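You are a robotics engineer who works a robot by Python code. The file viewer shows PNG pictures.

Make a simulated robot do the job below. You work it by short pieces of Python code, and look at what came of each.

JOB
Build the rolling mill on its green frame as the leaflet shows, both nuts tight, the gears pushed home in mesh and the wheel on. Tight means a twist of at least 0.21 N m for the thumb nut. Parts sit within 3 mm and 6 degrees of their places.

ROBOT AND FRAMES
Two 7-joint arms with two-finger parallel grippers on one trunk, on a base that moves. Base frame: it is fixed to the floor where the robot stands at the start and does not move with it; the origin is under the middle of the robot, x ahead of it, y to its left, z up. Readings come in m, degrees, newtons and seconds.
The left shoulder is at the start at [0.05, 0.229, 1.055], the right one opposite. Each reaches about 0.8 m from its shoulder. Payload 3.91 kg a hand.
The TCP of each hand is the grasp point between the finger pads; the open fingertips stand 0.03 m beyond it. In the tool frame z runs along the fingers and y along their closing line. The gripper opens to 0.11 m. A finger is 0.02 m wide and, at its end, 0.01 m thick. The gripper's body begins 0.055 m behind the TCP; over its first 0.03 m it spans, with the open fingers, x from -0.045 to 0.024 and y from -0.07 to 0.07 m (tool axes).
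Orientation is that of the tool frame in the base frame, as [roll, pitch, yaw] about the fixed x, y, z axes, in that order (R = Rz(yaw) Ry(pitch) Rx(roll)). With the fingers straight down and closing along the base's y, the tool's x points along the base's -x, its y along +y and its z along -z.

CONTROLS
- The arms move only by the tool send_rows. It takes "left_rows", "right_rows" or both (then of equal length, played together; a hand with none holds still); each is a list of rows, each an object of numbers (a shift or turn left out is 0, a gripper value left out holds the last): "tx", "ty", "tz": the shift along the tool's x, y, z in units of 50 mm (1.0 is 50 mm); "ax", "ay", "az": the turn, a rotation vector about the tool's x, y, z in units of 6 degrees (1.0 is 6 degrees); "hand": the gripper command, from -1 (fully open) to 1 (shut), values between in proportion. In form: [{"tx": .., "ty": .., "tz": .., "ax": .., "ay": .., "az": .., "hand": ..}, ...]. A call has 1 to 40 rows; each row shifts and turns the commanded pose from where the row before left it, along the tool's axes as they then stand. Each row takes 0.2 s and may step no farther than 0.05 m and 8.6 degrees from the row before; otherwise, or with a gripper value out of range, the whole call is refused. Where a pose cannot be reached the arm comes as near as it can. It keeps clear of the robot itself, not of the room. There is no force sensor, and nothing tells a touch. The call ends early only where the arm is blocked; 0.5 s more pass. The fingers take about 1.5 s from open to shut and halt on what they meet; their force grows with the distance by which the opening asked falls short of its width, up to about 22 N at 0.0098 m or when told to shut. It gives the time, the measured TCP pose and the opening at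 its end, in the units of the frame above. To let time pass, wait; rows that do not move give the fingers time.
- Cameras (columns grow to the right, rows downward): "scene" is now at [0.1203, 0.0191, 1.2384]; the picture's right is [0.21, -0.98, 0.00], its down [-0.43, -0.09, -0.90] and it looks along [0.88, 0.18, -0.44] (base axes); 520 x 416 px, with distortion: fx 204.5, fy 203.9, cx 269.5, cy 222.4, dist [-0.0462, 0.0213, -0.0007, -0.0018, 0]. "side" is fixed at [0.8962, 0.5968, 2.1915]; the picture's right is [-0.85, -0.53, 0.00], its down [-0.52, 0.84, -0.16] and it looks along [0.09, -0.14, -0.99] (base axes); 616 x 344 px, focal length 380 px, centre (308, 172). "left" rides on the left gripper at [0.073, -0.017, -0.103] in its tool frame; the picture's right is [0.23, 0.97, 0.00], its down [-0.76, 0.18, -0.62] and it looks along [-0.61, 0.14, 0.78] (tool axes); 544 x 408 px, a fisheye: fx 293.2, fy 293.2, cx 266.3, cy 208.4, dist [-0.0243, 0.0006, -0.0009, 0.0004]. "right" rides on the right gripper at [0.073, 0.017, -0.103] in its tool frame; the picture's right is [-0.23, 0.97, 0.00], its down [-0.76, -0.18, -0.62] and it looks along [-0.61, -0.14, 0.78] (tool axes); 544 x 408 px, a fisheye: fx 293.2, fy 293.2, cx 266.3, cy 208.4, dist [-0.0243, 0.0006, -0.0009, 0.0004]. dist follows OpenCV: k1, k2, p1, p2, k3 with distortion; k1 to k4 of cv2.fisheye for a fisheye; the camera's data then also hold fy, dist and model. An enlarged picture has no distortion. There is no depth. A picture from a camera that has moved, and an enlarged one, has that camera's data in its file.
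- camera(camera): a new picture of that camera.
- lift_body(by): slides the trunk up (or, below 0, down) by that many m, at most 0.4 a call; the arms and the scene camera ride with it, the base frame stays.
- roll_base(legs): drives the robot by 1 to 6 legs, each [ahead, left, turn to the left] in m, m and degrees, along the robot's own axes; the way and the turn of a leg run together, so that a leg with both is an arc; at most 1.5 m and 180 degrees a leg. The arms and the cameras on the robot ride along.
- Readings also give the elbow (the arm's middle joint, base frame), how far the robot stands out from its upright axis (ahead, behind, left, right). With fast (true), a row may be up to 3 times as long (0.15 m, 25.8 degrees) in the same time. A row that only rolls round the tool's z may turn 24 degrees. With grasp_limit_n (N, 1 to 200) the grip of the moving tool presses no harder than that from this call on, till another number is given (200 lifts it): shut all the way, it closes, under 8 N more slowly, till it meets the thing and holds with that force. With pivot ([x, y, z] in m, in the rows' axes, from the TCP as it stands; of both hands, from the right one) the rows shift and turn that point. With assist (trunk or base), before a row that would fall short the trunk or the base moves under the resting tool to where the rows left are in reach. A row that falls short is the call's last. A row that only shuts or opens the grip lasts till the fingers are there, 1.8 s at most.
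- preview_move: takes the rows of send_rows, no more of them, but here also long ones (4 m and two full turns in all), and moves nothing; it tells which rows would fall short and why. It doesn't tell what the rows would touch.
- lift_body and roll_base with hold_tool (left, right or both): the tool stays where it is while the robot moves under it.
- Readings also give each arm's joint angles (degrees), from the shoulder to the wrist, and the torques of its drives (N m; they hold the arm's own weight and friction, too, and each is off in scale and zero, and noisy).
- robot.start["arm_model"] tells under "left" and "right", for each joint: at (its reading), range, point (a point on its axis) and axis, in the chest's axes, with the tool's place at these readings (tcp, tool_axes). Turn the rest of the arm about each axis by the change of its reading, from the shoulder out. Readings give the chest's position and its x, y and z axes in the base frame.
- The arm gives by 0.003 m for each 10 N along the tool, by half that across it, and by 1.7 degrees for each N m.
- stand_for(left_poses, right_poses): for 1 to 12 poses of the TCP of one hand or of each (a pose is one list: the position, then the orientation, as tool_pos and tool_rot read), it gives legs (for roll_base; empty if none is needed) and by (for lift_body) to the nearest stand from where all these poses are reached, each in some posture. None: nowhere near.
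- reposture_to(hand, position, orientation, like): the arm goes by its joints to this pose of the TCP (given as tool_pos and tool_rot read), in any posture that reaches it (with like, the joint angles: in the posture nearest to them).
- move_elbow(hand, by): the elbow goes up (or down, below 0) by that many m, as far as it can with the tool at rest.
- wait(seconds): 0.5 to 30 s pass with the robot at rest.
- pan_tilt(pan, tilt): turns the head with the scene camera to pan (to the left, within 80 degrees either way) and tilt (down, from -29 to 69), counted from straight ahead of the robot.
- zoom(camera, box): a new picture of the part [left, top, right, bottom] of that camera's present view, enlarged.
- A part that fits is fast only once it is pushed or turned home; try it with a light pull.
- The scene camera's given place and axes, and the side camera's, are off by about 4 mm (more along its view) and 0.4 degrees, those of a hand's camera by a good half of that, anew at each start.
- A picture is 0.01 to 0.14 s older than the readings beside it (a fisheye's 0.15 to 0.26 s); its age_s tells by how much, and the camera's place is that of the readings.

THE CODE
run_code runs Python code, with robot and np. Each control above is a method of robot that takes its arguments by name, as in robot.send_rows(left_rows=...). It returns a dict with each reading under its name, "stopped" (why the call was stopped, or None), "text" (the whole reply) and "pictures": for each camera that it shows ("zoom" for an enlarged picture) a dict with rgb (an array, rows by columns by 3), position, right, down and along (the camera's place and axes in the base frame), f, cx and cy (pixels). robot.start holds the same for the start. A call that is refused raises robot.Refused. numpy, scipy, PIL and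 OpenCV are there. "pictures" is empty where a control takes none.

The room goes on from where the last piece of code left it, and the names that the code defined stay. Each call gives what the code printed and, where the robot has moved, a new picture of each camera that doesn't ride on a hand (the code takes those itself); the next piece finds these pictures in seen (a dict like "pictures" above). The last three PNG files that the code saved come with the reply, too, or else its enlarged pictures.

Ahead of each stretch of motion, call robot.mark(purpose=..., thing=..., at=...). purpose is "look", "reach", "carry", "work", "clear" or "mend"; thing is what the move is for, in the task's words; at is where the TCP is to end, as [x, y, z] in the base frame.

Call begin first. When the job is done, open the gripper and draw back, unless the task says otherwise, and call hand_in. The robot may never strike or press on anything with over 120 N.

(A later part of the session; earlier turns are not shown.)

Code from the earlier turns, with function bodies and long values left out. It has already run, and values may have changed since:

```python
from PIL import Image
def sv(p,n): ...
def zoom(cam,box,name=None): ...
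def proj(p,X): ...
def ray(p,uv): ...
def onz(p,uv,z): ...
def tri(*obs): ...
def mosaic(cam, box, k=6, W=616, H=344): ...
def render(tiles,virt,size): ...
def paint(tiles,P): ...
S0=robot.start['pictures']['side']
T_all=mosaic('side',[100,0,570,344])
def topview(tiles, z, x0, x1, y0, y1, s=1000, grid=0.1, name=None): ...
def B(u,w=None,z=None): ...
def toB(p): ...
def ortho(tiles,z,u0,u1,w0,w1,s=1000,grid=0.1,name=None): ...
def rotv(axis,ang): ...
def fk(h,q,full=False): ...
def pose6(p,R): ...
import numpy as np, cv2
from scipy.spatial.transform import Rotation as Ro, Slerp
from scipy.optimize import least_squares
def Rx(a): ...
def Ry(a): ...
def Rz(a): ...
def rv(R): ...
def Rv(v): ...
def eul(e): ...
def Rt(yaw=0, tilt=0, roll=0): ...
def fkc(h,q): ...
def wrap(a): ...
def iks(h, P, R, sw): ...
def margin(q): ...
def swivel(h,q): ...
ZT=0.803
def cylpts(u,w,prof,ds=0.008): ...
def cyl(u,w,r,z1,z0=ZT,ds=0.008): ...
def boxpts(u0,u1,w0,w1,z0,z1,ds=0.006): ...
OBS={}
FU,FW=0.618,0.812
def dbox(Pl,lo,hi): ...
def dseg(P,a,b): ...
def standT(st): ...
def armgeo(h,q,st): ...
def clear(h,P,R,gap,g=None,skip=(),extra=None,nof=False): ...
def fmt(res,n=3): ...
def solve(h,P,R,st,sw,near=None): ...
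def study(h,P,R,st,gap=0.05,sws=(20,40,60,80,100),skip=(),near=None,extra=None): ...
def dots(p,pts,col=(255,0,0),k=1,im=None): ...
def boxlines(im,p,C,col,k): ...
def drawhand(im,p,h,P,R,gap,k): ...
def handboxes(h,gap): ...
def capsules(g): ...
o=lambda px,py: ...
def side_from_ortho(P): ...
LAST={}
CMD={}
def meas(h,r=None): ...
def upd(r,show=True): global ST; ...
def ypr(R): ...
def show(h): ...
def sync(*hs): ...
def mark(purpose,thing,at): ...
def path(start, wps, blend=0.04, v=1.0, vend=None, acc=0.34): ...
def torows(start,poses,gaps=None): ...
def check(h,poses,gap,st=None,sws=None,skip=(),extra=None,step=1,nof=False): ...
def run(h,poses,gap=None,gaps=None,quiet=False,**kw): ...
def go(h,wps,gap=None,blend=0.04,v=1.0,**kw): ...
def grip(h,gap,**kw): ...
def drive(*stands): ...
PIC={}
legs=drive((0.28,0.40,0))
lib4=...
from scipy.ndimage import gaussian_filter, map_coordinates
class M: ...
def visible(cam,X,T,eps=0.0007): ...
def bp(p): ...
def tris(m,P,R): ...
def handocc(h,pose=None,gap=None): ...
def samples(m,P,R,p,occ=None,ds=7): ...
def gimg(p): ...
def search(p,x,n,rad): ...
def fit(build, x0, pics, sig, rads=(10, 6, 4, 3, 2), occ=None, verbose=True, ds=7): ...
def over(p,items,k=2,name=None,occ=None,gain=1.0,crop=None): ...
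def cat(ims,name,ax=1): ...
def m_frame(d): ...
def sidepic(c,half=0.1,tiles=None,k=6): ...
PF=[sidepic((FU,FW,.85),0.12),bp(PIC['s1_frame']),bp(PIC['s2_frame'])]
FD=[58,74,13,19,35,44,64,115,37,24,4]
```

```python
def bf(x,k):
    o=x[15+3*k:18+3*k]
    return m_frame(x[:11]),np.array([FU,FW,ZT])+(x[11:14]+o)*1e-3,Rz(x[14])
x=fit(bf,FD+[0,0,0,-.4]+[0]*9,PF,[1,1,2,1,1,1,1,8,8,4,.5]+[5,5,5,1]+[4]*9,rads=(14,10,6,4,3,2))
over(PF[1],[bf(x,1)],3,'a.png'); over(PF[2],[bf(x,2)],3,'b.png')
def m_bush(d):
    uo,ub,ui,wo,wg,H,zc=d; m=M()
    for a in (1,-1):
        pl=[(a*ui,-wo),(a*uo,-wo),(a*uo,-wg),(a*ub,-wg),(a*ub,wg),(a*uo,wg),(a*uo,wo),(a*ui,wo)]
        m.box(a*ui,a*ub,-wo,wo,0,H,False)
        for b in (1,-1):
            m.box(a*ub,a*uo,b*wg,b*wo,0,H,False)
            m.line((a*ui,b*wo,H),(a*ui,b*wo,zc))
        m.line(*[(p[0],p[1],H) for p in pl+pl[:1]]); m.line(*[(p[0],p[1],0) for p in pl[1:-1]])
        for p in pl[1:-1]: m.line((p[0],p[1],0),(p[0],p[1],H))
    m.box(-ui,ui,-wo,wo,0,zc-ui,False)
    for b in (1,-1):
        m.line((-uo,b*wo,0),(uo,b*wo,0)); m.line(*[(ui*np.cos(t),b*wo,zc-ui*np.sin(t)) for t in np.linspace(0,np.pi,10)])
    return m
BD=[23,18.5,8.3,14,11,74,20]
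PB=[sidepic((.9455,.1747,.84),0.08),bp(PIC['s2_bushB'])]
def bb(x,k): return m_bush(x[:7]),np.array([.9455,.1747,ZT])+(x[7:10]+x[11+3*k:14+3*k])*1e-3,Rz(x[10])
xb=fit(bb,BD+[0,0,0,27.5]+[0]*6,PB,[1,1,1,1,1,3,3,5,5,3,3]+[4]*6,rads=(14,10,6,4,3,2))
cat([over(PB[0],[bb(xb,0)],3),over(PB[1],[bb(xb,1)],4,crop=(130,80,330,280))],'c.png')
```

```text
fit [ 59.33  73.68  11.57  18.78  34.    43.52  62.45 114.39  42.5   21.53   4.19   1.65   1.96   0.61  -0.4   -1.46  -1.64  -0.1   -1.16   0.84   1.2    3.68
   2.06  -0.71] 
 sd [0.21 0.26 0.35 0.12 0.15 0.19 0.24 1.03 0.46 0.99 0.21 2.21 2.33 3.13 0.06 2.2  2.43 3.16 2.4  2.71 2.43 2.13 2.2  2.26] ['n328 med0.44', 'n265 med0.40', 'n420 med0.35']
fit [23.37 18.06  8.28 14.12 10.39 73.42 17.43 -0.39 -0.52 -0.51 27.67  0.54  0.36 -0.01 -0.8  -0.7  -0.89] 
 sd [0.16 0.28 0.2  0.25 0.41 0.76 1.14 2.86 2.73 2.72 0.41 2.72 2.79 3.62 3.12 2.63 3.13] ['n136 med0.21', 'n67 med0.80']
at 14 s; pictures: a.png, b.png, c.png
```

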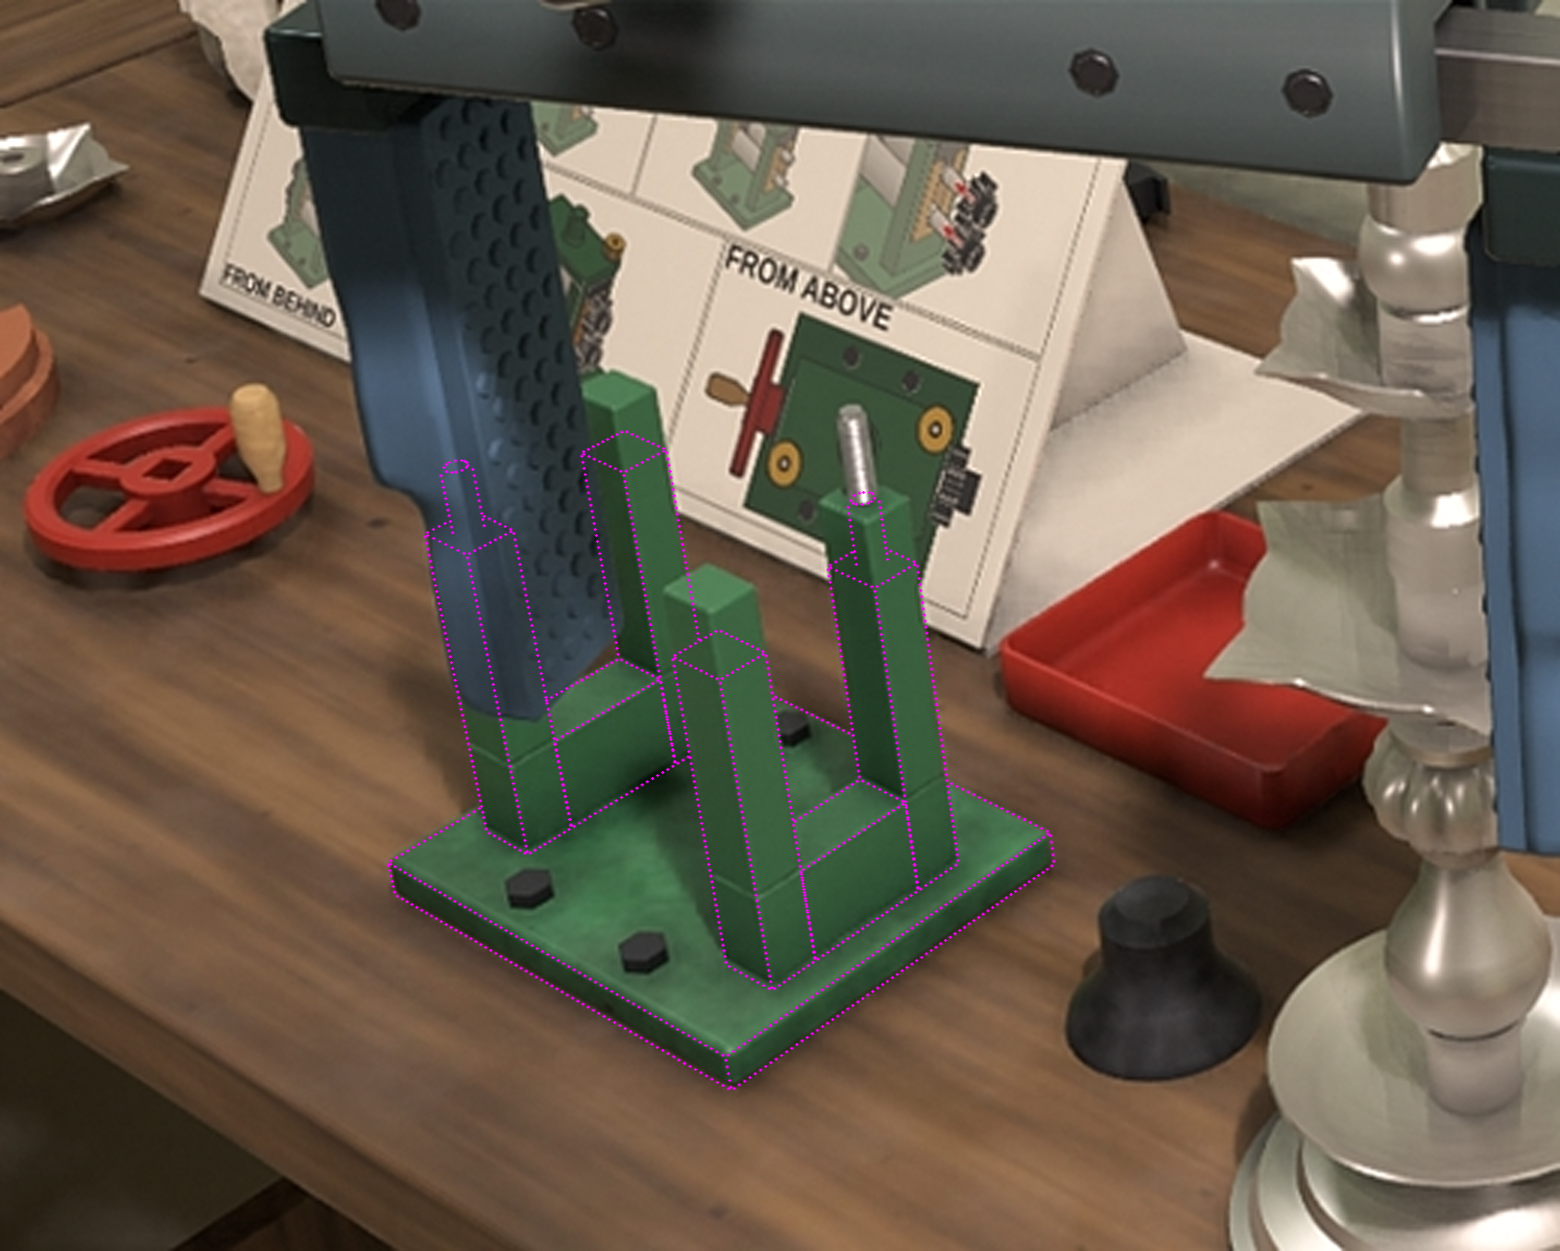

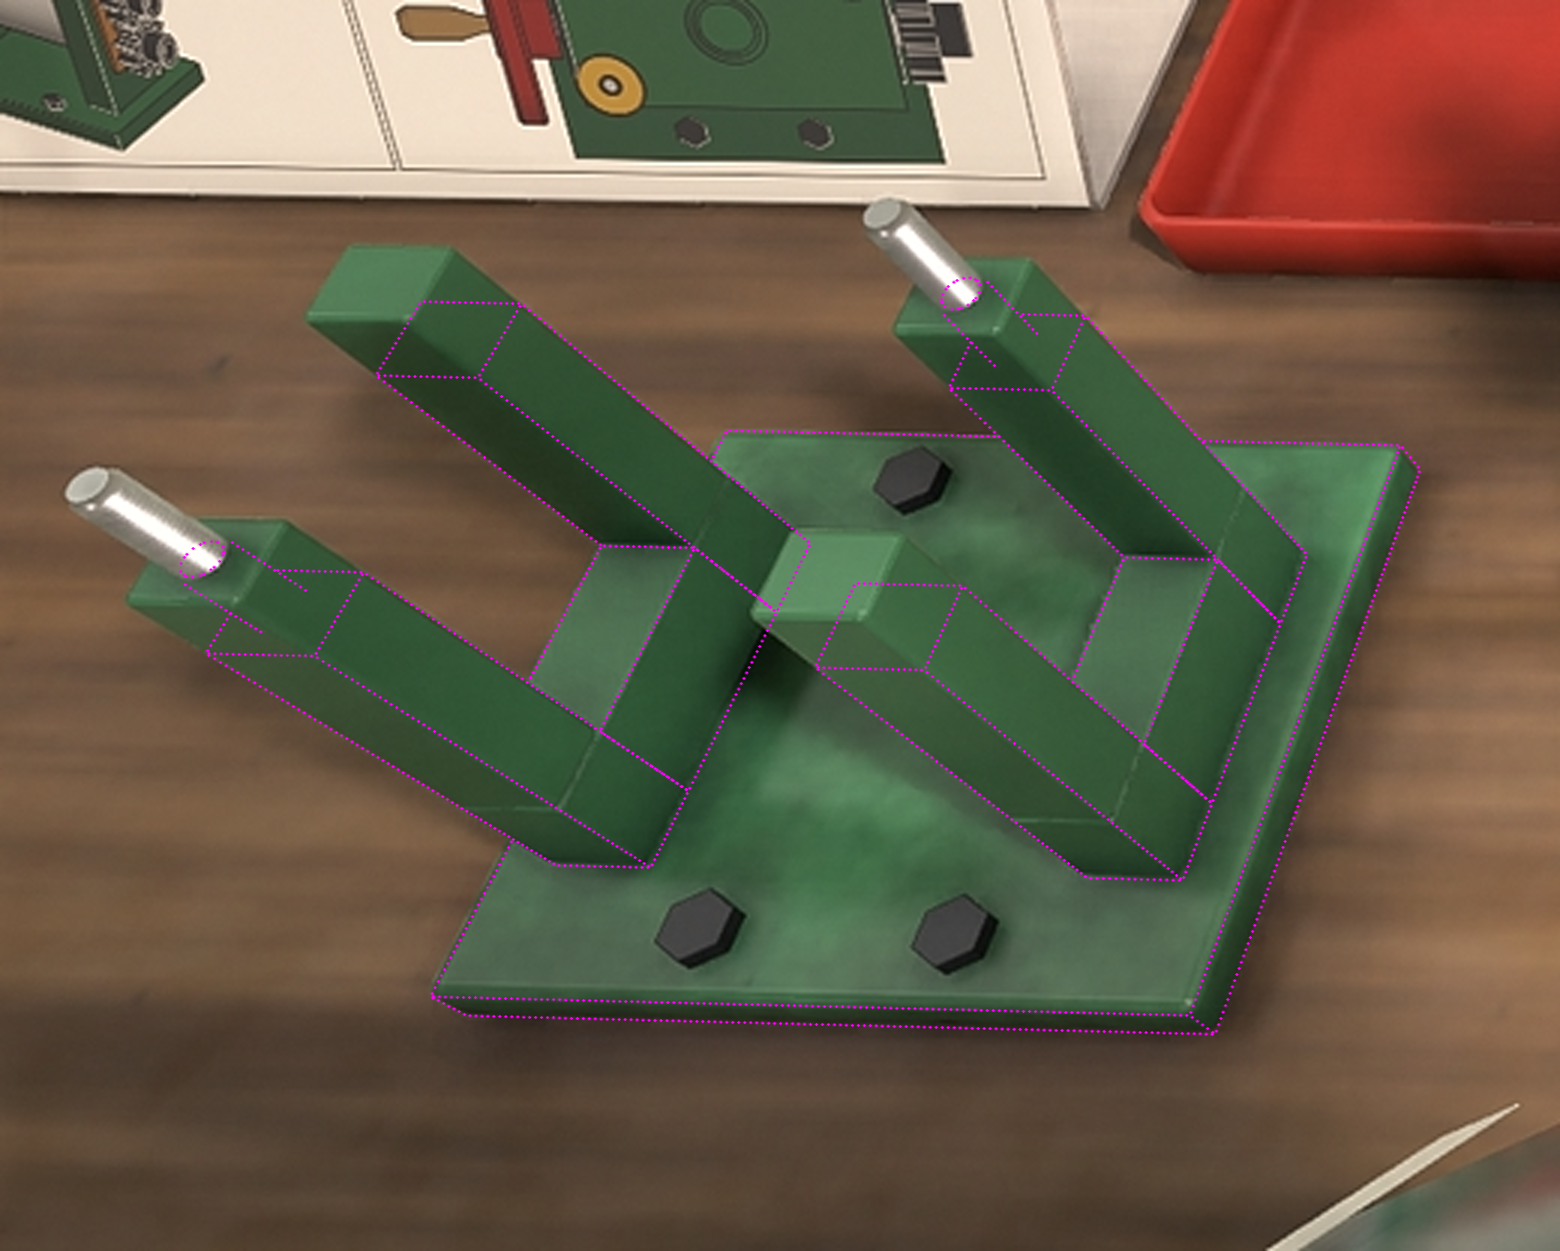

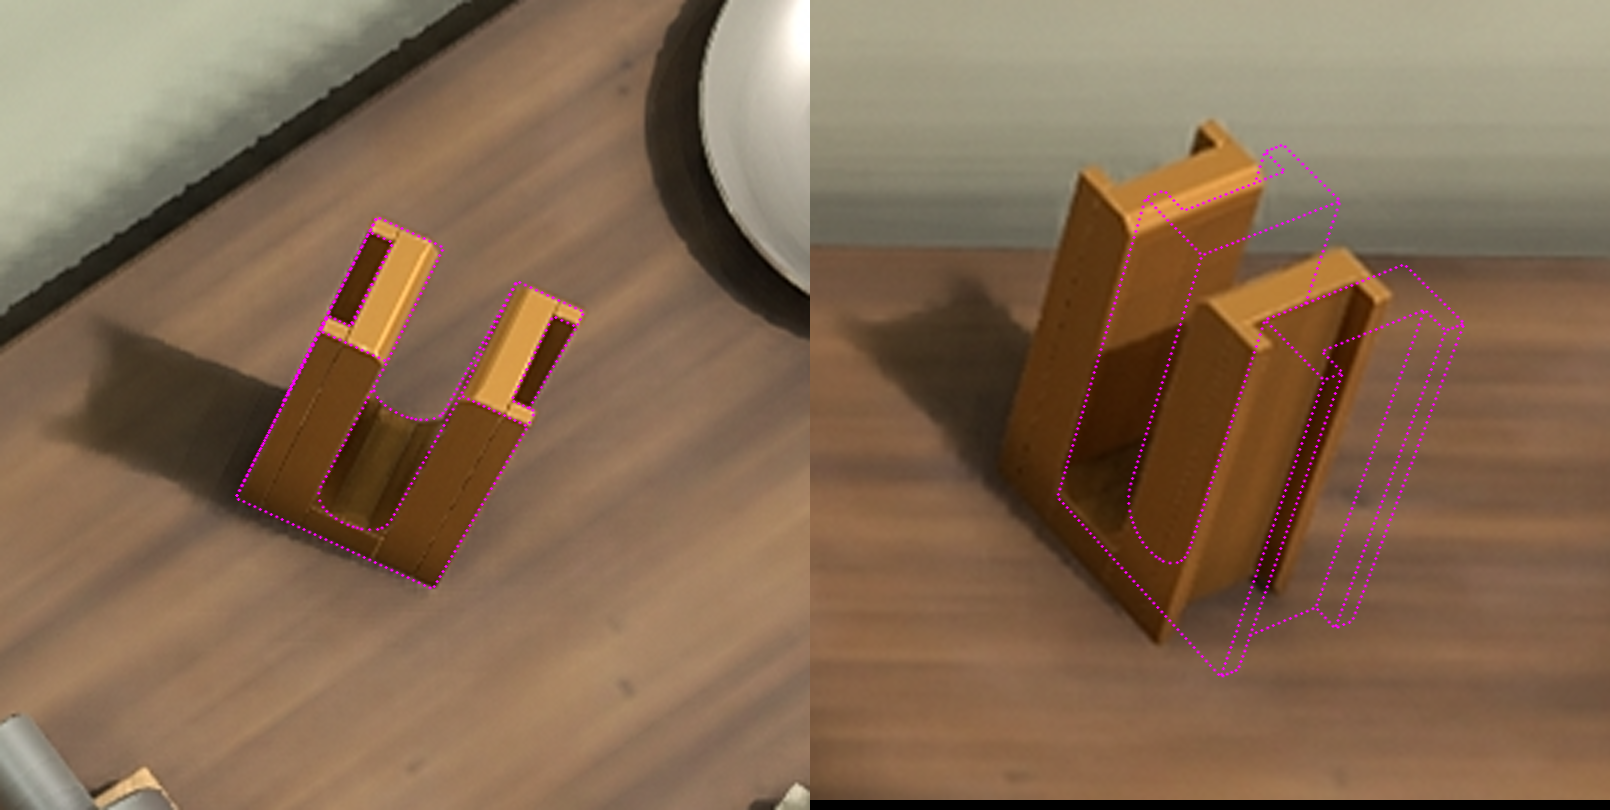

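```python
def coarse(m,P,R,p,rad=30,occ=None):
    I,Tt,x,n,cam=samples(m,P,R,p,occ,ds=5); G=gaussian_filter(gimg(p),(1,1,0)); gy,gx=np.gradient(G,axis=(0,1)); hh,ww=G.shape[:2]
    best=(-1,0,0); st=max(1,rad//25)
    for dy in range(-rad,rad+1,st):
        dx=np.arange(-rad,rad+1,st); X=np.clip(np.round(x[:,0][None]+dx[:,None]).astype(int),0,ww-1); Y=np.clip(np.round(x[:,1]+dy).astype(int),0,hh-1)[None]+0*X
        g=np.linalg.norm(gx[Y,X]*n[None,:,0,None]+gy[Y,X]*n[None,:,1,None],axis=2); s=np.sqrt(np.minimum(g,6)).mean(1)
        if s.max()>best[0]: best=(s.max(),dx[s.argmax()],dy)
    E=m.edges(cam); c=E.reshape(-1,3).mean(0)@R.T+P; z=(c-p['position'])@p['along']
    return (p['right']*best[1]+p['down']*best[2])*z/p['f']
FD=[59,74,12,18.8,34,43.5,62.5,133,43,28,4]
x=fit(bf,FD+list(x[11:]),PF,[1,1,2,1,1,1,1,8,8,4,.5]+[5,5,5,1]+[4]*9,rads=(10,6,4,3,2)); xf=x
o=coarse(*bb(xb,1),PB[1]); print(o); xb[14:17]+=o*1e3
xb=fit(bb,xb,PB,[1,1,1,1,1,3,3,5,5,3,3]+[4]*6,rads=(6,4,3,2))
cat([over(PF[2],[bf(x,2)],2),over(PB[1],[bb(xb,1)],4,crop=(130,80,330,280))],'c.png')
```

```text
fit [ 59.35  73.64  11.52  18.77  33.93  43.46  62.46 135.03  42.53  28.65   3.88   1.55   1.82   0.56  -0.4   -1.34  -1.4   -0.87  -1.43   0.44   1.77   3.76
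   2.12  -0.54] 
 sd [0.21 0.26 0.35 0.1  0.14 0.18 0.22 0.6  0.45 0.37 0.11 2.21 2.32 3.13 0.05 2.2  2.42 3.11 2.37 2.66 2.33 2.12 2.17 2.21] ['n347 med0.43', 'n325 med0.43', 'n547 med0.31']
[0.0029 0.0116 0.0026]
fit [23.29 17.99  8.46 13.93 10.44 73.43 17.46  0.53 -0.84 -0.94 27.86 -0.51  1.01  0.94  3.79 10.07  0.01] 
 sd [0.15 0.23 0.18 0.19 0.25 0.62 0.97 2.81 2.72 2.7  0.35 2.65 2.77 3.55 2.96 2.6  2.85] ['n137 med0.27', 'n138 med0.17']
at 14 s; pictures: c.png
```

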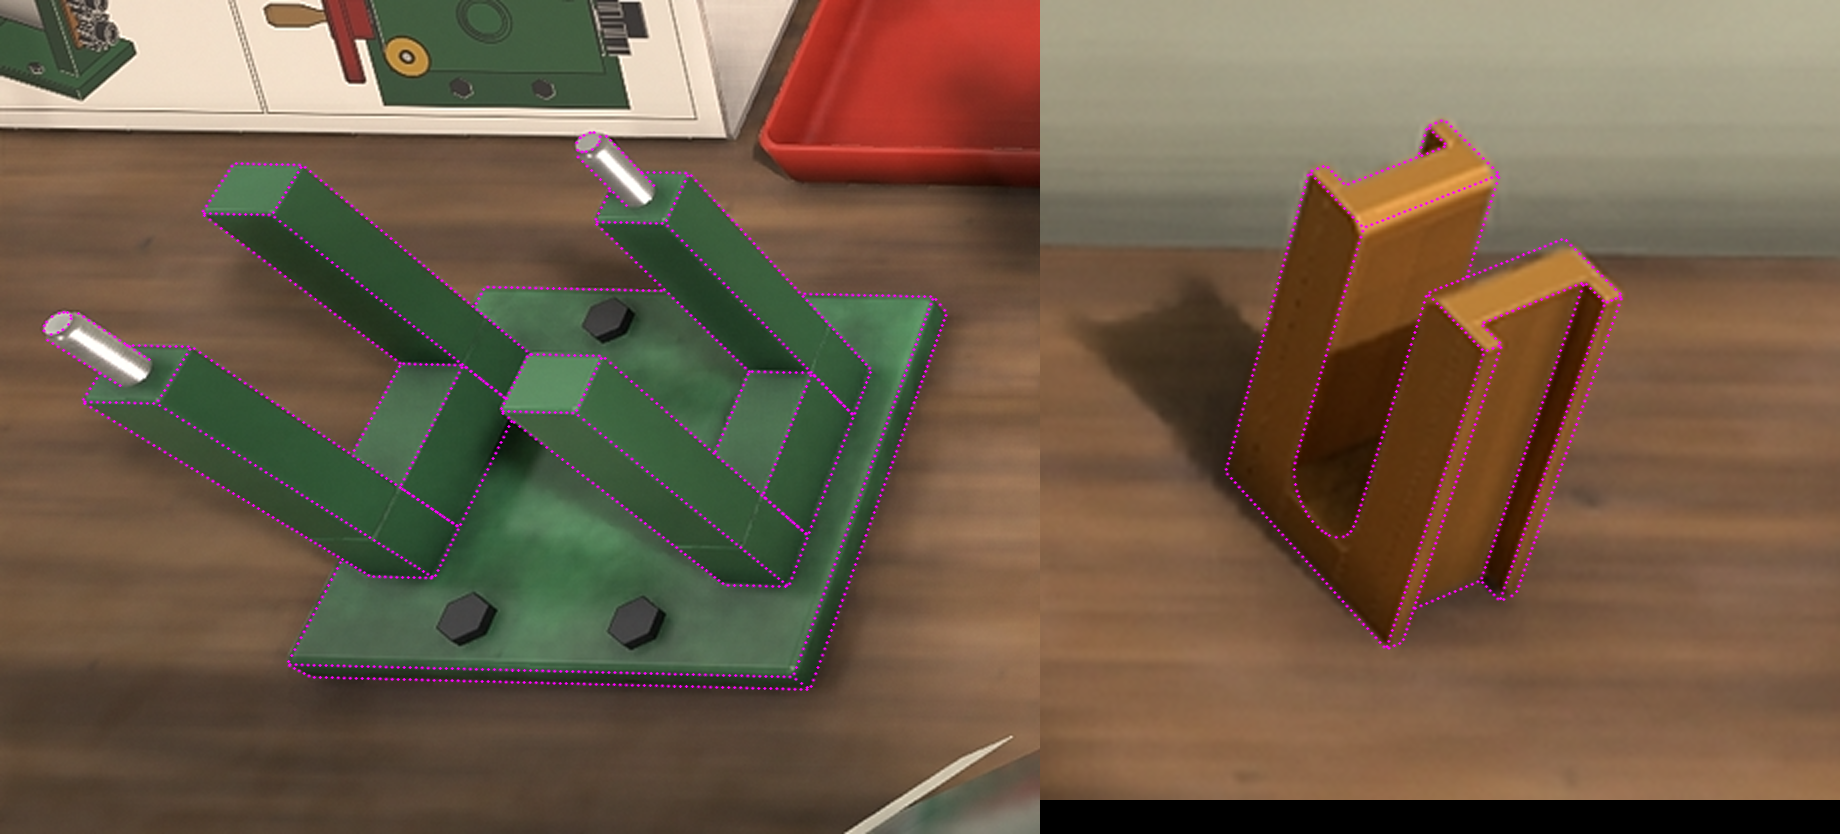

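```python
FD=[59.3,73.7,11.8,18.8,34,43.5,62.5,135,42.5,28.6,3.9]; BD=[23.3,18.0,8.5,14,10.4,73.5,17.5]
FU,FW=0.619,0.813
OBS['frame']=np.vstack([boxpts(FU-.059,FU+.059,FW-.074,FW+.074,ZT,ZT+.016,.008)]+[boxpts(FU+a*.019,FU+a*.034,FW+b*.0435,FW+b*.0625,ZT,ZT+.135,.005) for a in(1,-1) for b in (1,-1)]+[cyl(FU-a*.0265,FW+a*.053,.004,ZT+.164,ZT+.135,.004) for a in (1,-1)])
bB=np.array([.947,.179,ZT]); Rg=Rt(27.7,25); Pg=bB+Rz(27.7)@[-.007,0,.0735-.006]
pre=Pg-Rg[:,2]*0.065
ps=path(CMD['right'],[(pre-Rg[:,2]*0.08+[0,0,.02],Rg),(pre,Rg,0.6)],blend=.06)
check('right',ps,.06,sws=(30,50,70,90))
check('right',path((pre,Rg),[(Pg,Rg)]),.05,sws=(30,70))
print(robot.preview_move(right_rows=torows(CMD['right'],ps+path((pre,Rg),[(Pg,Rg)])))['text'])
```

```text
sw 30 rows 11 margin -7 qend [ 44  19 -22  59  37 -74 -20] | elbow@6/rod 65, f+@10/stone3 74, f-@10/wall 75, f-@10/dish 85
  sw 50 rows 11 margin 5 qend [ 49  27 -42  59  51 -67 -12] | elbow@8/rod 66, f+@10/stone3 74, f-@10/wall 75, f-@10/dish 85
  sw 70 rows 11 margin 20 qend [ 58  33 -64  59  66 -58  -6] | f+@10/stone3 74, f-@10/wall 75, elbow@10/rod 79, f-@10/dish 85
  sw 90 rows 11 margin 34 qend [ 70  35 -87  59  81 -49  -3] | f+@10/stone3 74, f-@10/wall 75, f-@10/dish 85, f+@10/table 95
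  sw 30 rows 5 margin 33 qend [ 51  12 -26  35  39 -59 -27] | f+@4/table 36, cam@4/stone3 41, f-@4/wall 53, f-u@4/dish 67
  sw 70 rows 5 margin 33 qend [ 59  20 -67  35  72 -49 -18] | f+@4/table 36, cam@4/stone3 41, f-@4/wall 53, f-u@4/dish 67
every row is in reach
at 14 s; pictures: scene, side
```

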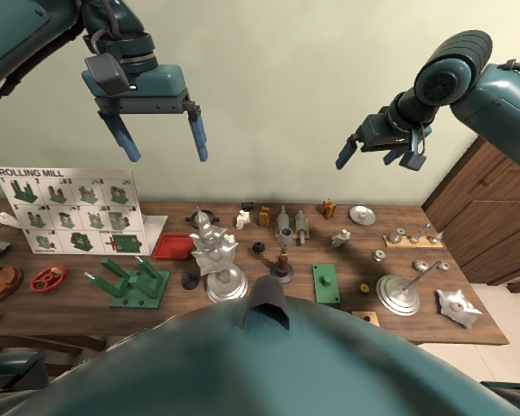

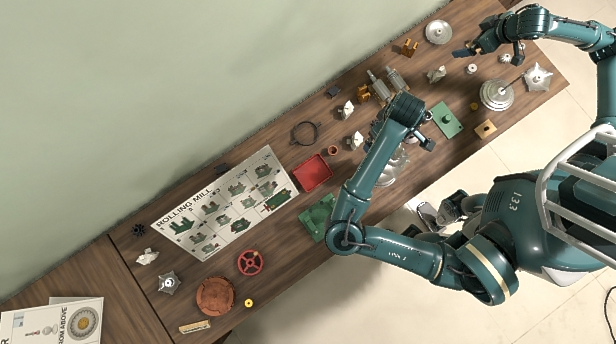

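```python
lib5=r'''
def rawproj(cam,p,X):
    d=np.atleast_2d(X)-p['position']; x=d@p['right']; y=d@p['down']; z=d@p['along']
    if cam in('left','right'):
        r=np.hypot(x,y); th=np.arctan2(r,z); td=th*(1-.0243*th**2+.0006*th**4-.0009*th**6+.0004*th**8)
        return np.c_[293.2*td*x/r+266.3,293.2*td*y/r+208.4]
    x=x/z;y=y/z
    if cam=='side': return np.c_[380.5*x+308,380.5*y+172]
    r2=x*x+y*y; k=1-.0462*r2+.0213*r2*r2; p1,p2=-.0007,-.0018
    return np.c_[204.5*(x*k+2*p1*x*y+p2*(r2+2*x*x))+269.5,203.9*(y*k+p1*(r2+2*y*y)+2*p2*x*y)+222.4]
SIZE={'left':(544,408),'right':(544,408),'scene':(520,416),'side':(616,344)}
def raw(cam,name=None):
    p=robot.camera(camera=cam)['pictures'][cam]
    if name: sv(p,name)
    return bp(p)
def tag(p,cam):
    p['cam']=cam; p['read']=dict(LAST); p['cmd']=dict(CMD); return p
def look(cam,c,half,name=None,p0=None):
    p0=p0 or raw(cam); c=np.array(c,float); uv=rawproj(cam,p0,c)[0]; W_,H_=SIZE[cam]
    d=c-p0['position']; f={'scene':204.5,'side':380.5}.get(cam,293.2)
    s=half*f/(np.linalg.norm(d) if cam in('left','right') else d@p0['along']); s=max(s,H_/12); sx=s*W_/H_
    x=np.clip(uv[0],sx,W_-sx) if sx<W_/2 else W_/2; y=np.clip(uv[1],s,H_-s) if s<H_/2 else H_/2
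    return tag(bp(zoom(cam,[max(x-sx,0),max(y-s,0),min(x+sx,W_),min(y+s,H_)],name)),cam)
def looks(cam,c,half,k=4,name=None,asp=1.0):
    # mosaic of enlarged tiles, rendered as one pinhole picture aimed at c
    p0=raw(cam); c=np.array(c,float); W_,H_=SIZE[cam]; d=c-p0['position']; L=np.linalg.norm(d); a=d/L
    rt=np.cross(p0['down'],a); rt/=np.linalg.norm(rt); dn=np.cross(a,rt); f={'scene':204.5,'side':380.5}.get(cam,293.2)*k
    n=int(half/L*f); nx=int(n*asp); v=dict(position=p0['position'],right=rt,down=dn,along=a,f=f,cx=nx-.5,cy=n-.5,bench=True)
    g=np.linspace(-1,1,9); G=np.array([c+rt*half*asp*i+dn*half*j for i in g for j in g]); uv=rawproj(cam,p0,G)
    l,t=np.maximum(uv.min(0),0); r,b=np.minimum(uv.max(0),[W_,H_]); w=W_/k; h=H_/k; tiles=[]
    for y in np.linspace(t,max(t,b-h),max(1,int(np.ceil((b-t-h)/(h*.72)))+1)):
        for x in np.linspace(l,max(l,r-w),max(1,int(np.ceil((r-l-w)/(w*.72)))+1)):
            x=min(x,W_-w); y=min(y,H_-h); tiles.append(bp(zoom(cam,[x,y,x+w,y+h])))
    v['rgb']=render(tiles,v,(2*nx,2*n))
    if name: sv(v,name)
    return tag(v,cam)
'''
open('lib5.py','w').write(lib5); exec(lib5)
CAL=[]
PIC['h0']=look('right',bB+[0,0,.04],0.07)
mark('reach','bronze bush',Pg)
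run('right',ps,gap=0.06)
raw('right','a.png')
PIC['h1']=looks('right',bB+[0,0,.04],0.055,k=4,name='b.png')
sv(PIC['h0'],'c.png')
```

```text
t 16.3 stand [0.2739 0.4061 1.2827 0.7   ]
right P [0.9154 0.1628 0.9299] yaw,tilt,roll [27.6 25.3  0.1] gap 0.0600 q [ 58.5  33.3 -64.7  59.2  66.9 -57.2  -5.8] sw 71 | meas-cmd mm [-1.1 -0.2  0.5] deg [ 0.22 -0.22 -0.06]
   torq [16.99, 2.73, 6.41, 2.65, 0.03, 0.37, 0.05]
at 16 s; pictures: scene, side, a.png, b.png, c.png
```

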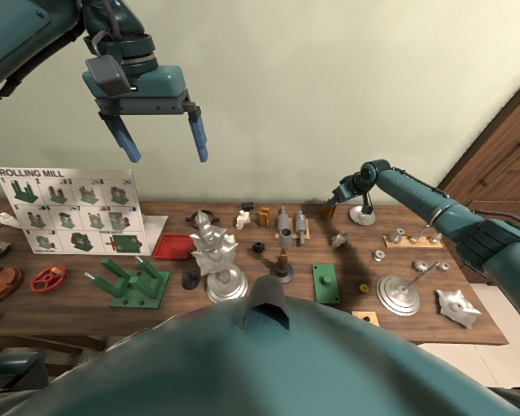

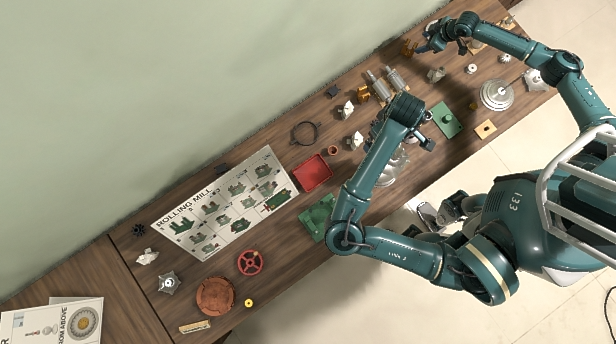

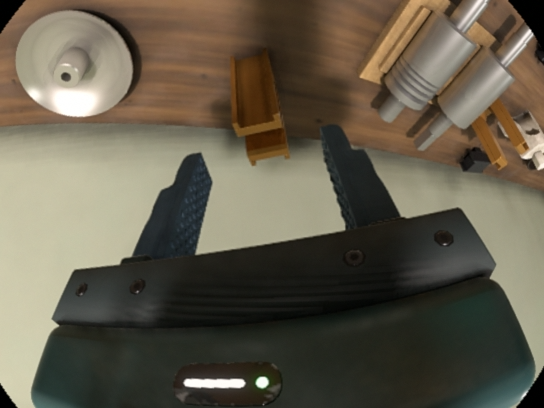

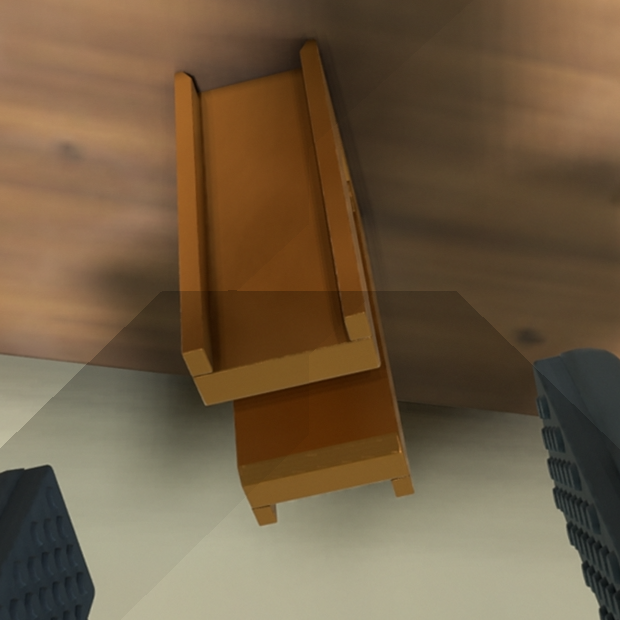

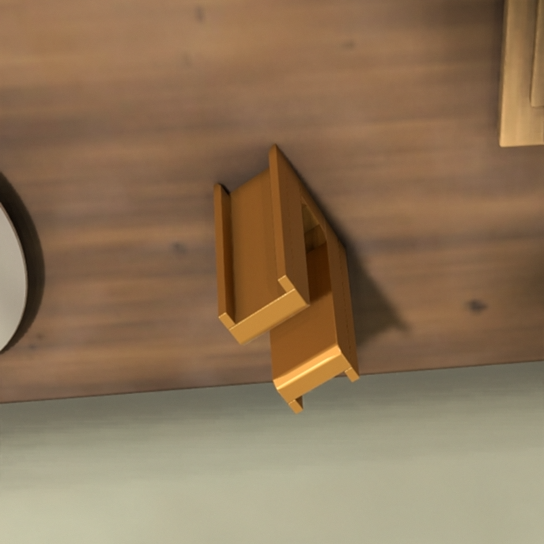

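```python
def look(cam,c,half,name=None,p0=None):
    p0=p0 or raw(cam); c=np.array(c,float); uv=rawproj(cam,p0,c)[0]; W_,H_=SIZE[cam]; hand=cam in('left','right')
    d=c-p0['position']; f={'scene':204.5,'side':380.5}.get(cam,293.2)
    s=half*f/(np.linalg.norm(d) if hand else d@p0['along']); s=max(s,W_/12 if hand else H_/12); sx=s if hand else s*W_/H_
    x=np.clip(uv[0],sx,W_-sx) if sx<W_/2 else W_/2; y=np.clip(uv[1],s,H_-s) if s<H_/2 else H_/2
    return tag(bp(zoom(cam,[max(x-sx,0),max(y-s,0),min(x+sx,W_),min(y+s,H_)],name)),cam)
PIC['h1']=look('right',bB+[0,0,.04],0.05)
p=PIC['h1']; P,R=meas('right'); print(p['rgb'].shape,p['f'],p['cx'],p['cy'],R.T@(p['position']-P))
p0=raw('right'); print(R.T@(p0['position']-P),R.T@p0['right'],R.T@p0['down'],R.T@p0['along'])
def posefit(m,P,R,pics,sig=(8,8,8,3,3,3),co=30,rads=(8,5,3,2),occ=None,verbose=True):
    if not isinstance(pics,list): pics=[pics]
    if co: P=P+coarse(m,P,R,pics[0],co,occ)
    x=fit(lambda x,k:(m,P+x[:3]*1e-3,Rv(np.radians(x[3:6]))@R),np.zeros(6),pics,sig,rads,occ,verbose)
    return P+x[:3]*1e-3,Rv(np.radians(x[3:6]))@R
def zyx(R): return np.round(Ro.from_matrix(R).as_euler('ZYX',degrees=True),2)
ims=[]
for n in('h0','h1'):
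    Pb,Rb=posefit(m_bush(BD),bB,Rz(27.7),PIC[n],co=50); print(n,Pb,zyx(Rb)); ims.append(over(PIC[n],[(m_bush(BD),Pb,Rb)],2,crop=(100,50,450,500)))
cat(ims,'a.png')
PIC['fing60']=look('right',P+R[:,2]*0.005,0.05); im=over(PIC['fing60'],[],2,gain=1.8)
m=M()
for sg in(1,-1): m.box(-10,10,sg*30,sg*40,-30,30)
over(PIC['fing60'],[(m,P,R)],3,'b.png',gain=1.8);
```

```text
(544, 544, 3) 947.3 279.1 623.8 [ 0.0732  0.0172 -0.1017]
[ 0.0732  0.0172 -0.1017] [-0.2278  0.9737  0.002 ] [-0.7624 -0.1771 -0.6223] [-0.6056 -0.1432  0.7827]
fit [ 0.76 -0.16 -0.59 -0.07  0.2   0.38] 
 sd [0.67 0.11 1.08 0.12 0.23 0.2 ] ['n245 med0.32']
h0 [0.9444 0.1788 0.7958] [28.08  0.21  0.03]
fit [ 2.    0.94 -1.86 -0.19  0.44  0.16] 
 sd [0.17 0.08 0.21 0.07 0.12 0.09] ['n416 med0.46']
h1 [0.9477 0.1761 0.7963] [27.86  0.48  0.04]
at 16 s; pictures: a.png, b.png
```

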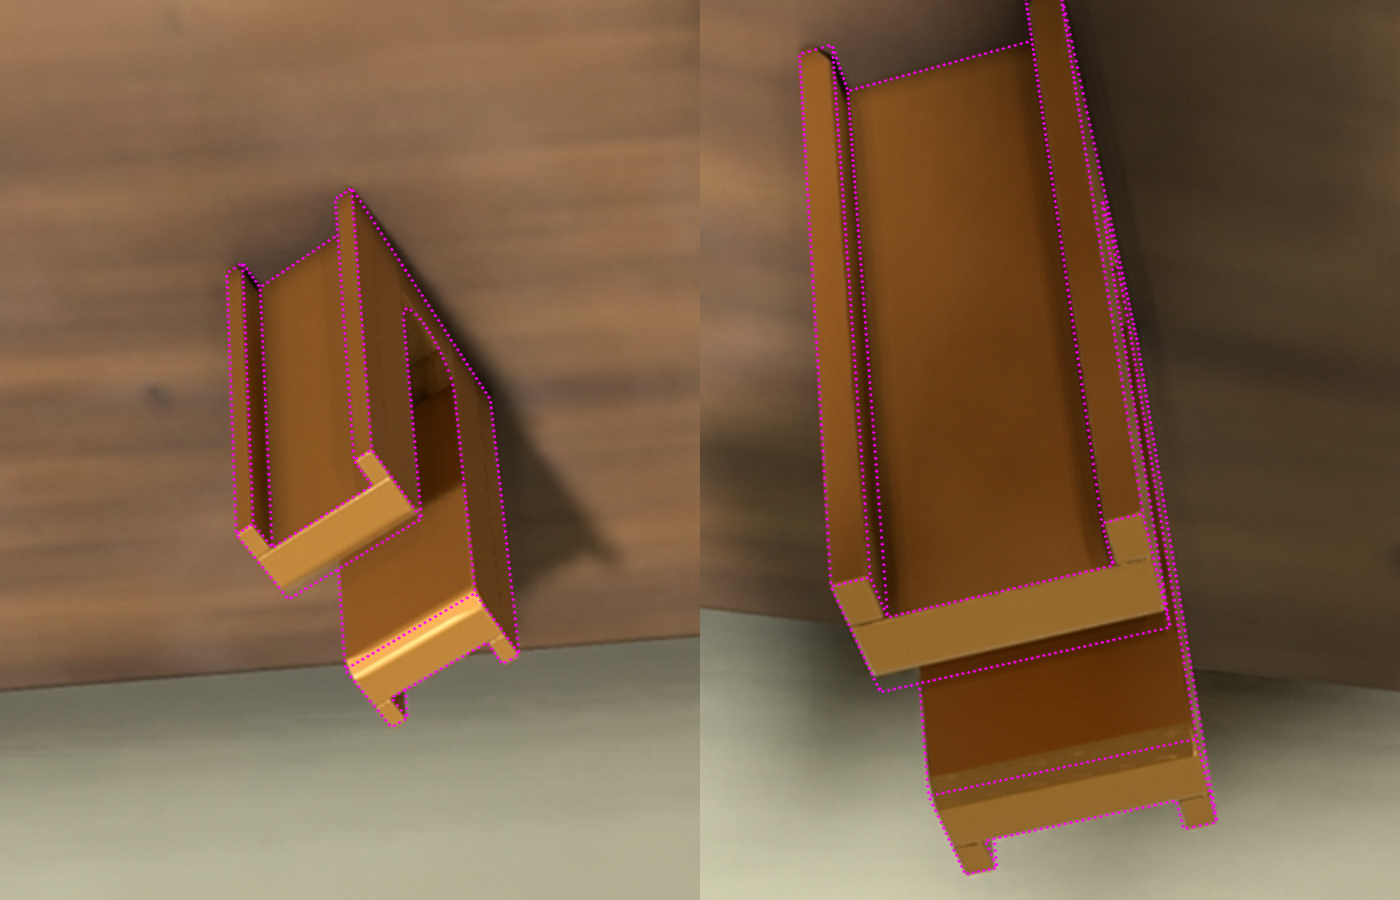

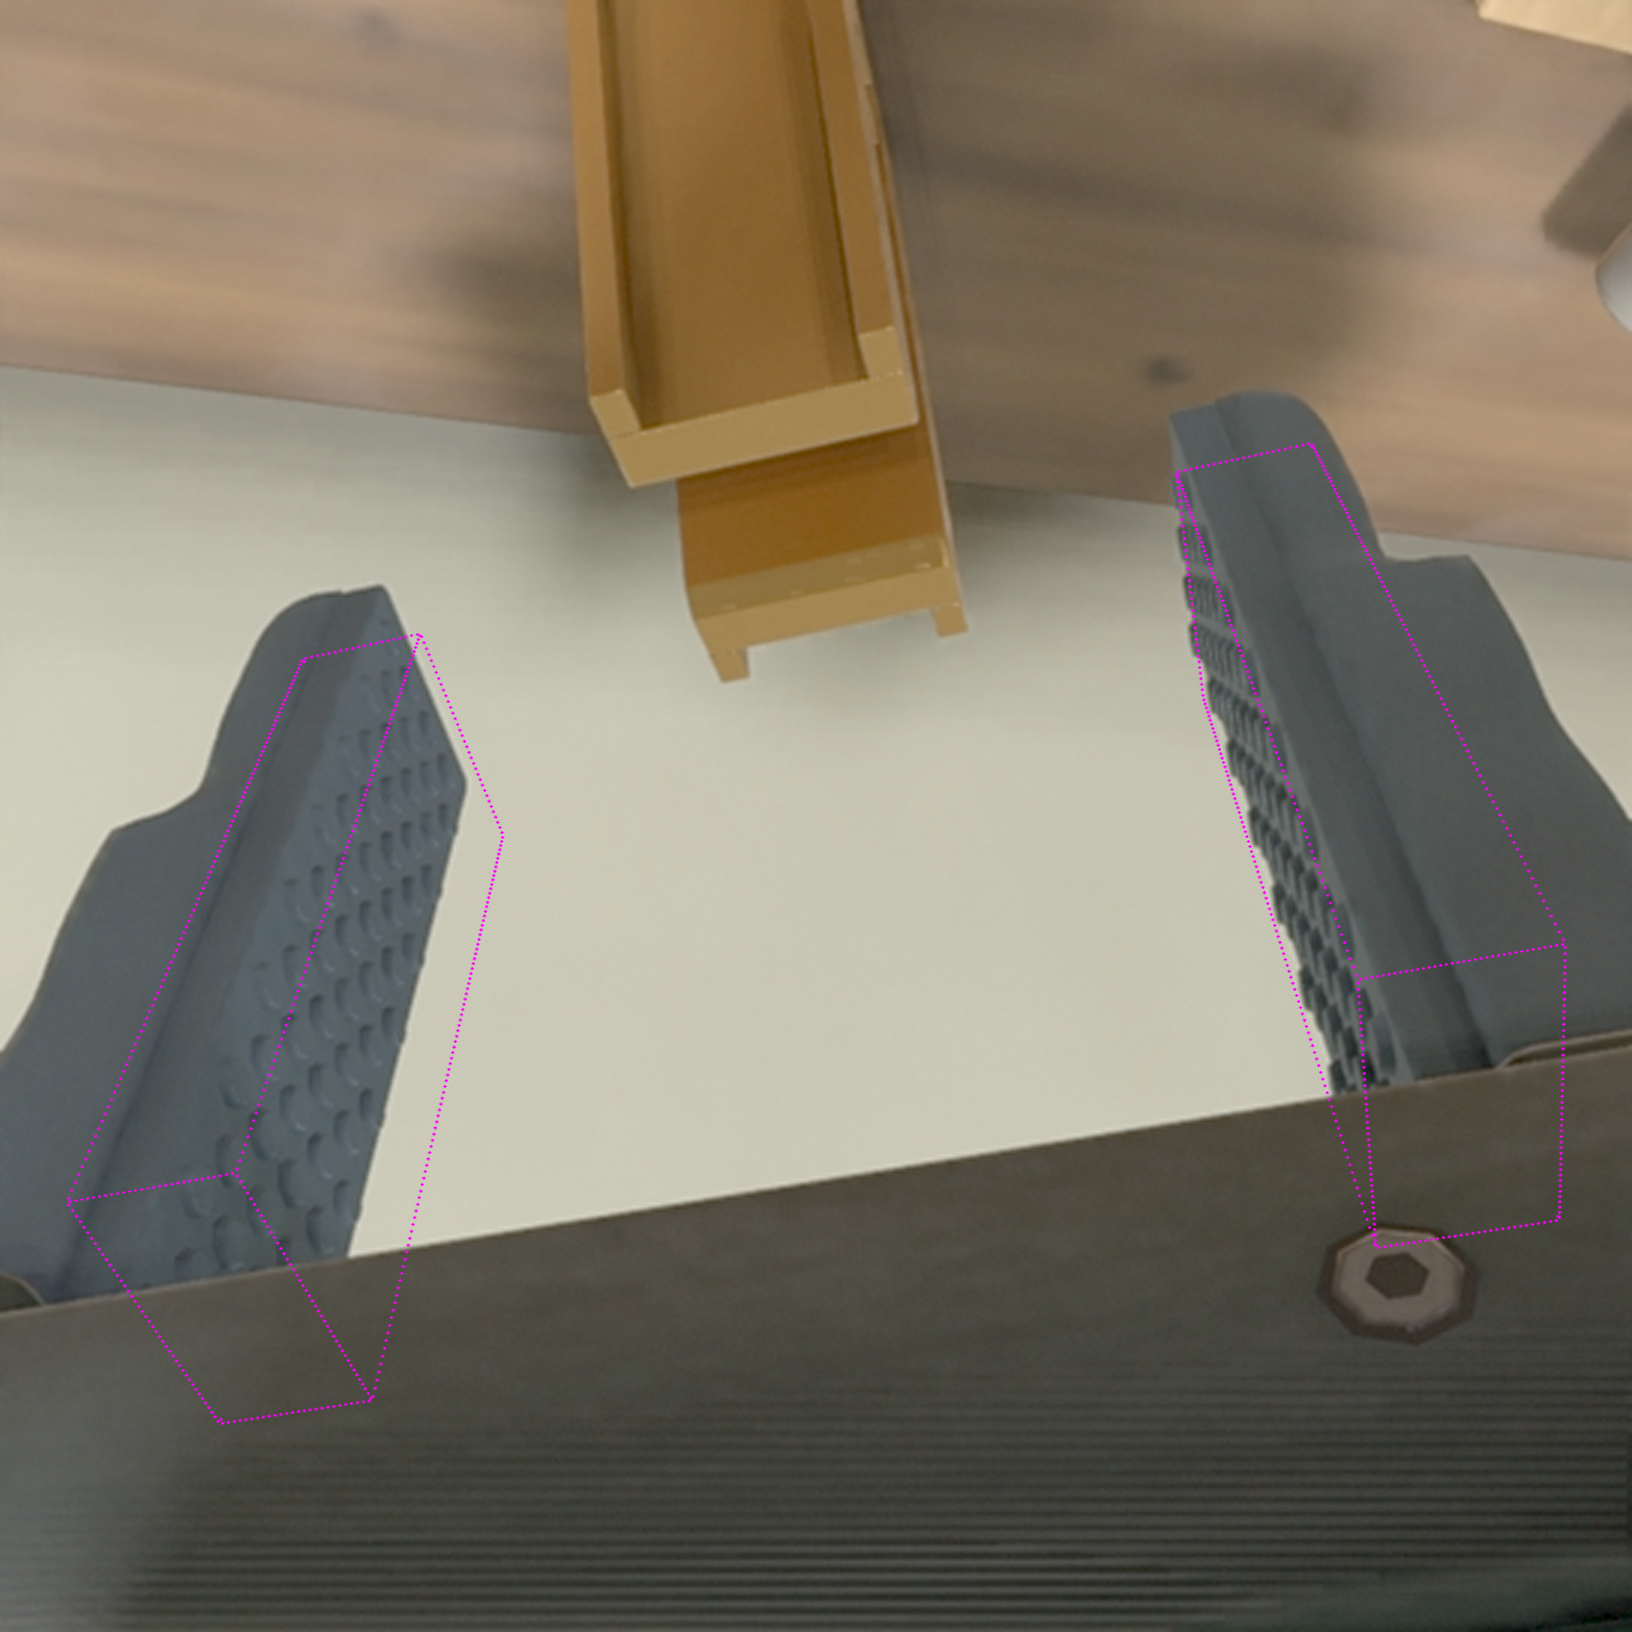

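```python
def nominal(h):
    s=1 if h=='right' else -1
    a=np.array([-.6055,-.141*s,.783]); a/=np.linalg.norm(a); r=np.array([-.2268*s,.974,0]); r-=a*(r@a); r/=np.linalg.norm(r)
    return np.array([.073,.017*s,-.103]),np.stack([r,np.cross(a,r),a],1)
EXT={'left':np.zeros(6),'right':np.zeros(6)}
def hp(p,pose=None,ext=None):
    # hand picture with calibrated camera place; pose: tool pose (default: the reading)
    h=p['cam']; e=EXT[h] if ext is None else ext; c,A=nominal(h); c=c+e[:3]*1e-3; A=Rv(np.radians(e[3:]))@A
    P,R=pose if pose is not None else meas(h,p['read']); gimg(p); q=dict(p); q['position']=P+R@c; q['right'],q['down'],q['along']=(R@A).T
    q['occ']=handocc(h,(P,R),p['read'][h+'_finger_gap']); return q
I3=(np.zeros(3),np.eye(3))
def fingres(p,obs,line,e,extra):
    q=hp(p,I3,e); g=p['read'][p['cam']+'_finger_gap']/2+extra[0]*1e-3; o=[]
    for (sx,sy),uv in obs: o+=list((proj(q,[sx*(.01+extra[1]*1e-3),sy*g,.03+extra[2]*1e-3])-uv)/0.7)
    a,b=proj(q,[[.024+extra[3]*1e-3,-.02,-.055],[.024+extra[3]*1e-3,.02,-.055]]); n=np.array([-(b-a)[1],(b-a)[0]]); n/=np.linalg.norm(n)
    for uv in line: o.append((np.array(uv)-a)@n/0.7)
    return o
k3=lambda x,y,k=3:(np.array([x,y])+.5)/k-.5
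FOBS_R=[(PIC['fing60'],[((1,-1),k3(385,586)),((-1,-1),k3(467,783)),((1,1),k3(1170,413))],[k3(10,1314),k3(1620,1048)])]
def r_(y):
    e=y[:6]*[2.3,2.3,2.3,.23,.23,.23]; ex=y[6:]*[.5,.4,.4,.8]+[.3,0,0,0]
    return np.r_[np.concatenate([fingres(*o,e,ex) for o in FOBS_R]),y]
s=least_squares(r_,np.zeros(10)); EXT['right']=s.x[:6]*[2.3,2.3,2.3,.23,.23,.23]; print(EXT['right'],s.x[6:],s.fun[:8],np.sqrt(np.diag(np.linalg.inv(s.jac.T@s.jac))))
def m_bush(d):
    uo,ub,ui,wo,wg,H,zc=d; m=M(); ch=2.0
    for a in (1,-1):
        pl=[(a*(ui+ch),-wo),(a*uo,-wo),(a*uo,-wg),(a*ub,-wg),(a*ub,wg),(a*uo,wg),(a*uo,wo),(a*(ui+ch),wo)]
        m.box(a*ui,a*ub,-wo,wo,0,H-ch,False); m.box(a*(ui+ch),a*ub,-wo,wo,0,H,False)
        for b in (1,-1):
            m.box(a*ub,a*uo,b*wg,b*wo,0,H,False); m.line((a*ui,b*wo,H-ch),(a*ui,b*wo,zc))
        m.line(*[(p[0],p[1],H) for p in pl+pl[:1]]); m.line(*[(p[0],p[1],0) for p in pl[1:-1]])
        for p in pl[1:-1]: m.line((p[0],p[1],0),(p[0],p[1],H))
    m.box(-ui,ui,-wo,wo,0,zc-ui,False)
    for b in (1,-1):
        m.line((-uo,b*wo,0),(uo,b*wo,0)); m.line(*[(ui*np.cos(t),b*wo,zc-ui*np.sin(t)) for t in np.linspace(0,np.pi,10)])
    return m
for n in('h0','h1'):
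    Pb,Rb=posefit(m_bush(BD),bB,Rz(27.7),hp(PIC[n]),co=60); print(n,Pb,zyx(Rb))
pp=[hp(PIC['h0']),hp(PIC['h1'])]
def bb(x,k): return m_bush(x[:7]),Pb+(x[7:10]+(x[11:14] if k==0 else 0))*1e-3,Rv(np.radians(x[14:17]))@Rz(x[10])
xb=fit(bb,BD+[0,0,0,27.9]+[0]*6,pp,[.5,.5,.5,.5,.5,2,2,5,5,5,3]+[1.2]*3+[.2,.2,0],rads=(10,6,4,3,2)); print(bb(xb,1)[1])
cat([over(pp[k],[bb(xb,k)],2,crop=(100,0,450,500)) for k in (0,1)],'a.png')
```

```text
[-4.4743  0.2699  2.1896 -0.0283 -0.2738  0.0081] [ 0.4253 -1.2858  0.5774 -1.4889] [-0.1613 -0.3336  0.2838  0.5223  0.0068  0.312   0.1402  0.0565] [0.384  0.2449 0.4792 0.726  0.9019 0.6525 0.5755 0.3619 0.9565 0.7402]
fit [ 4.22 -0.59 -6.4   0.03  0.09  0.35] 
 sd [0.66 0.11 1.06 0.12 0.22 0.19] ['n256 med0.34']
h0 [0.9522 0.1789 0.7986] [28.05  0.07  0.07]
fit [ 4.85  1.93 -4.7   0.1   0.11  0.24] 
 sd [0.16 0.08 0.21 0.07 0.11 0.09] ['n442 med0.47']
h1 [0.9523 0.1793 0.7981] [27.94  0.05  0.15]
fit [23.43 17.84  8.87 13.92 10.59 73.75 17.15 -0.35 -0.16  0.3  28.01  0.15 -0.16  0.28  0.06  0.08  0.  ] 
 sd [0.14 0.12 0.09 0.07 0.06 0.5  1.23 0.72 0.26 1.04 0.08 0.57 0.3  0.97 0.06 0.13 0.  ] ['n256 med0.25', 'n459 med0.26']
[0.9519 0.1792 0.7984]
at 16 s; pictures: a.png
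```

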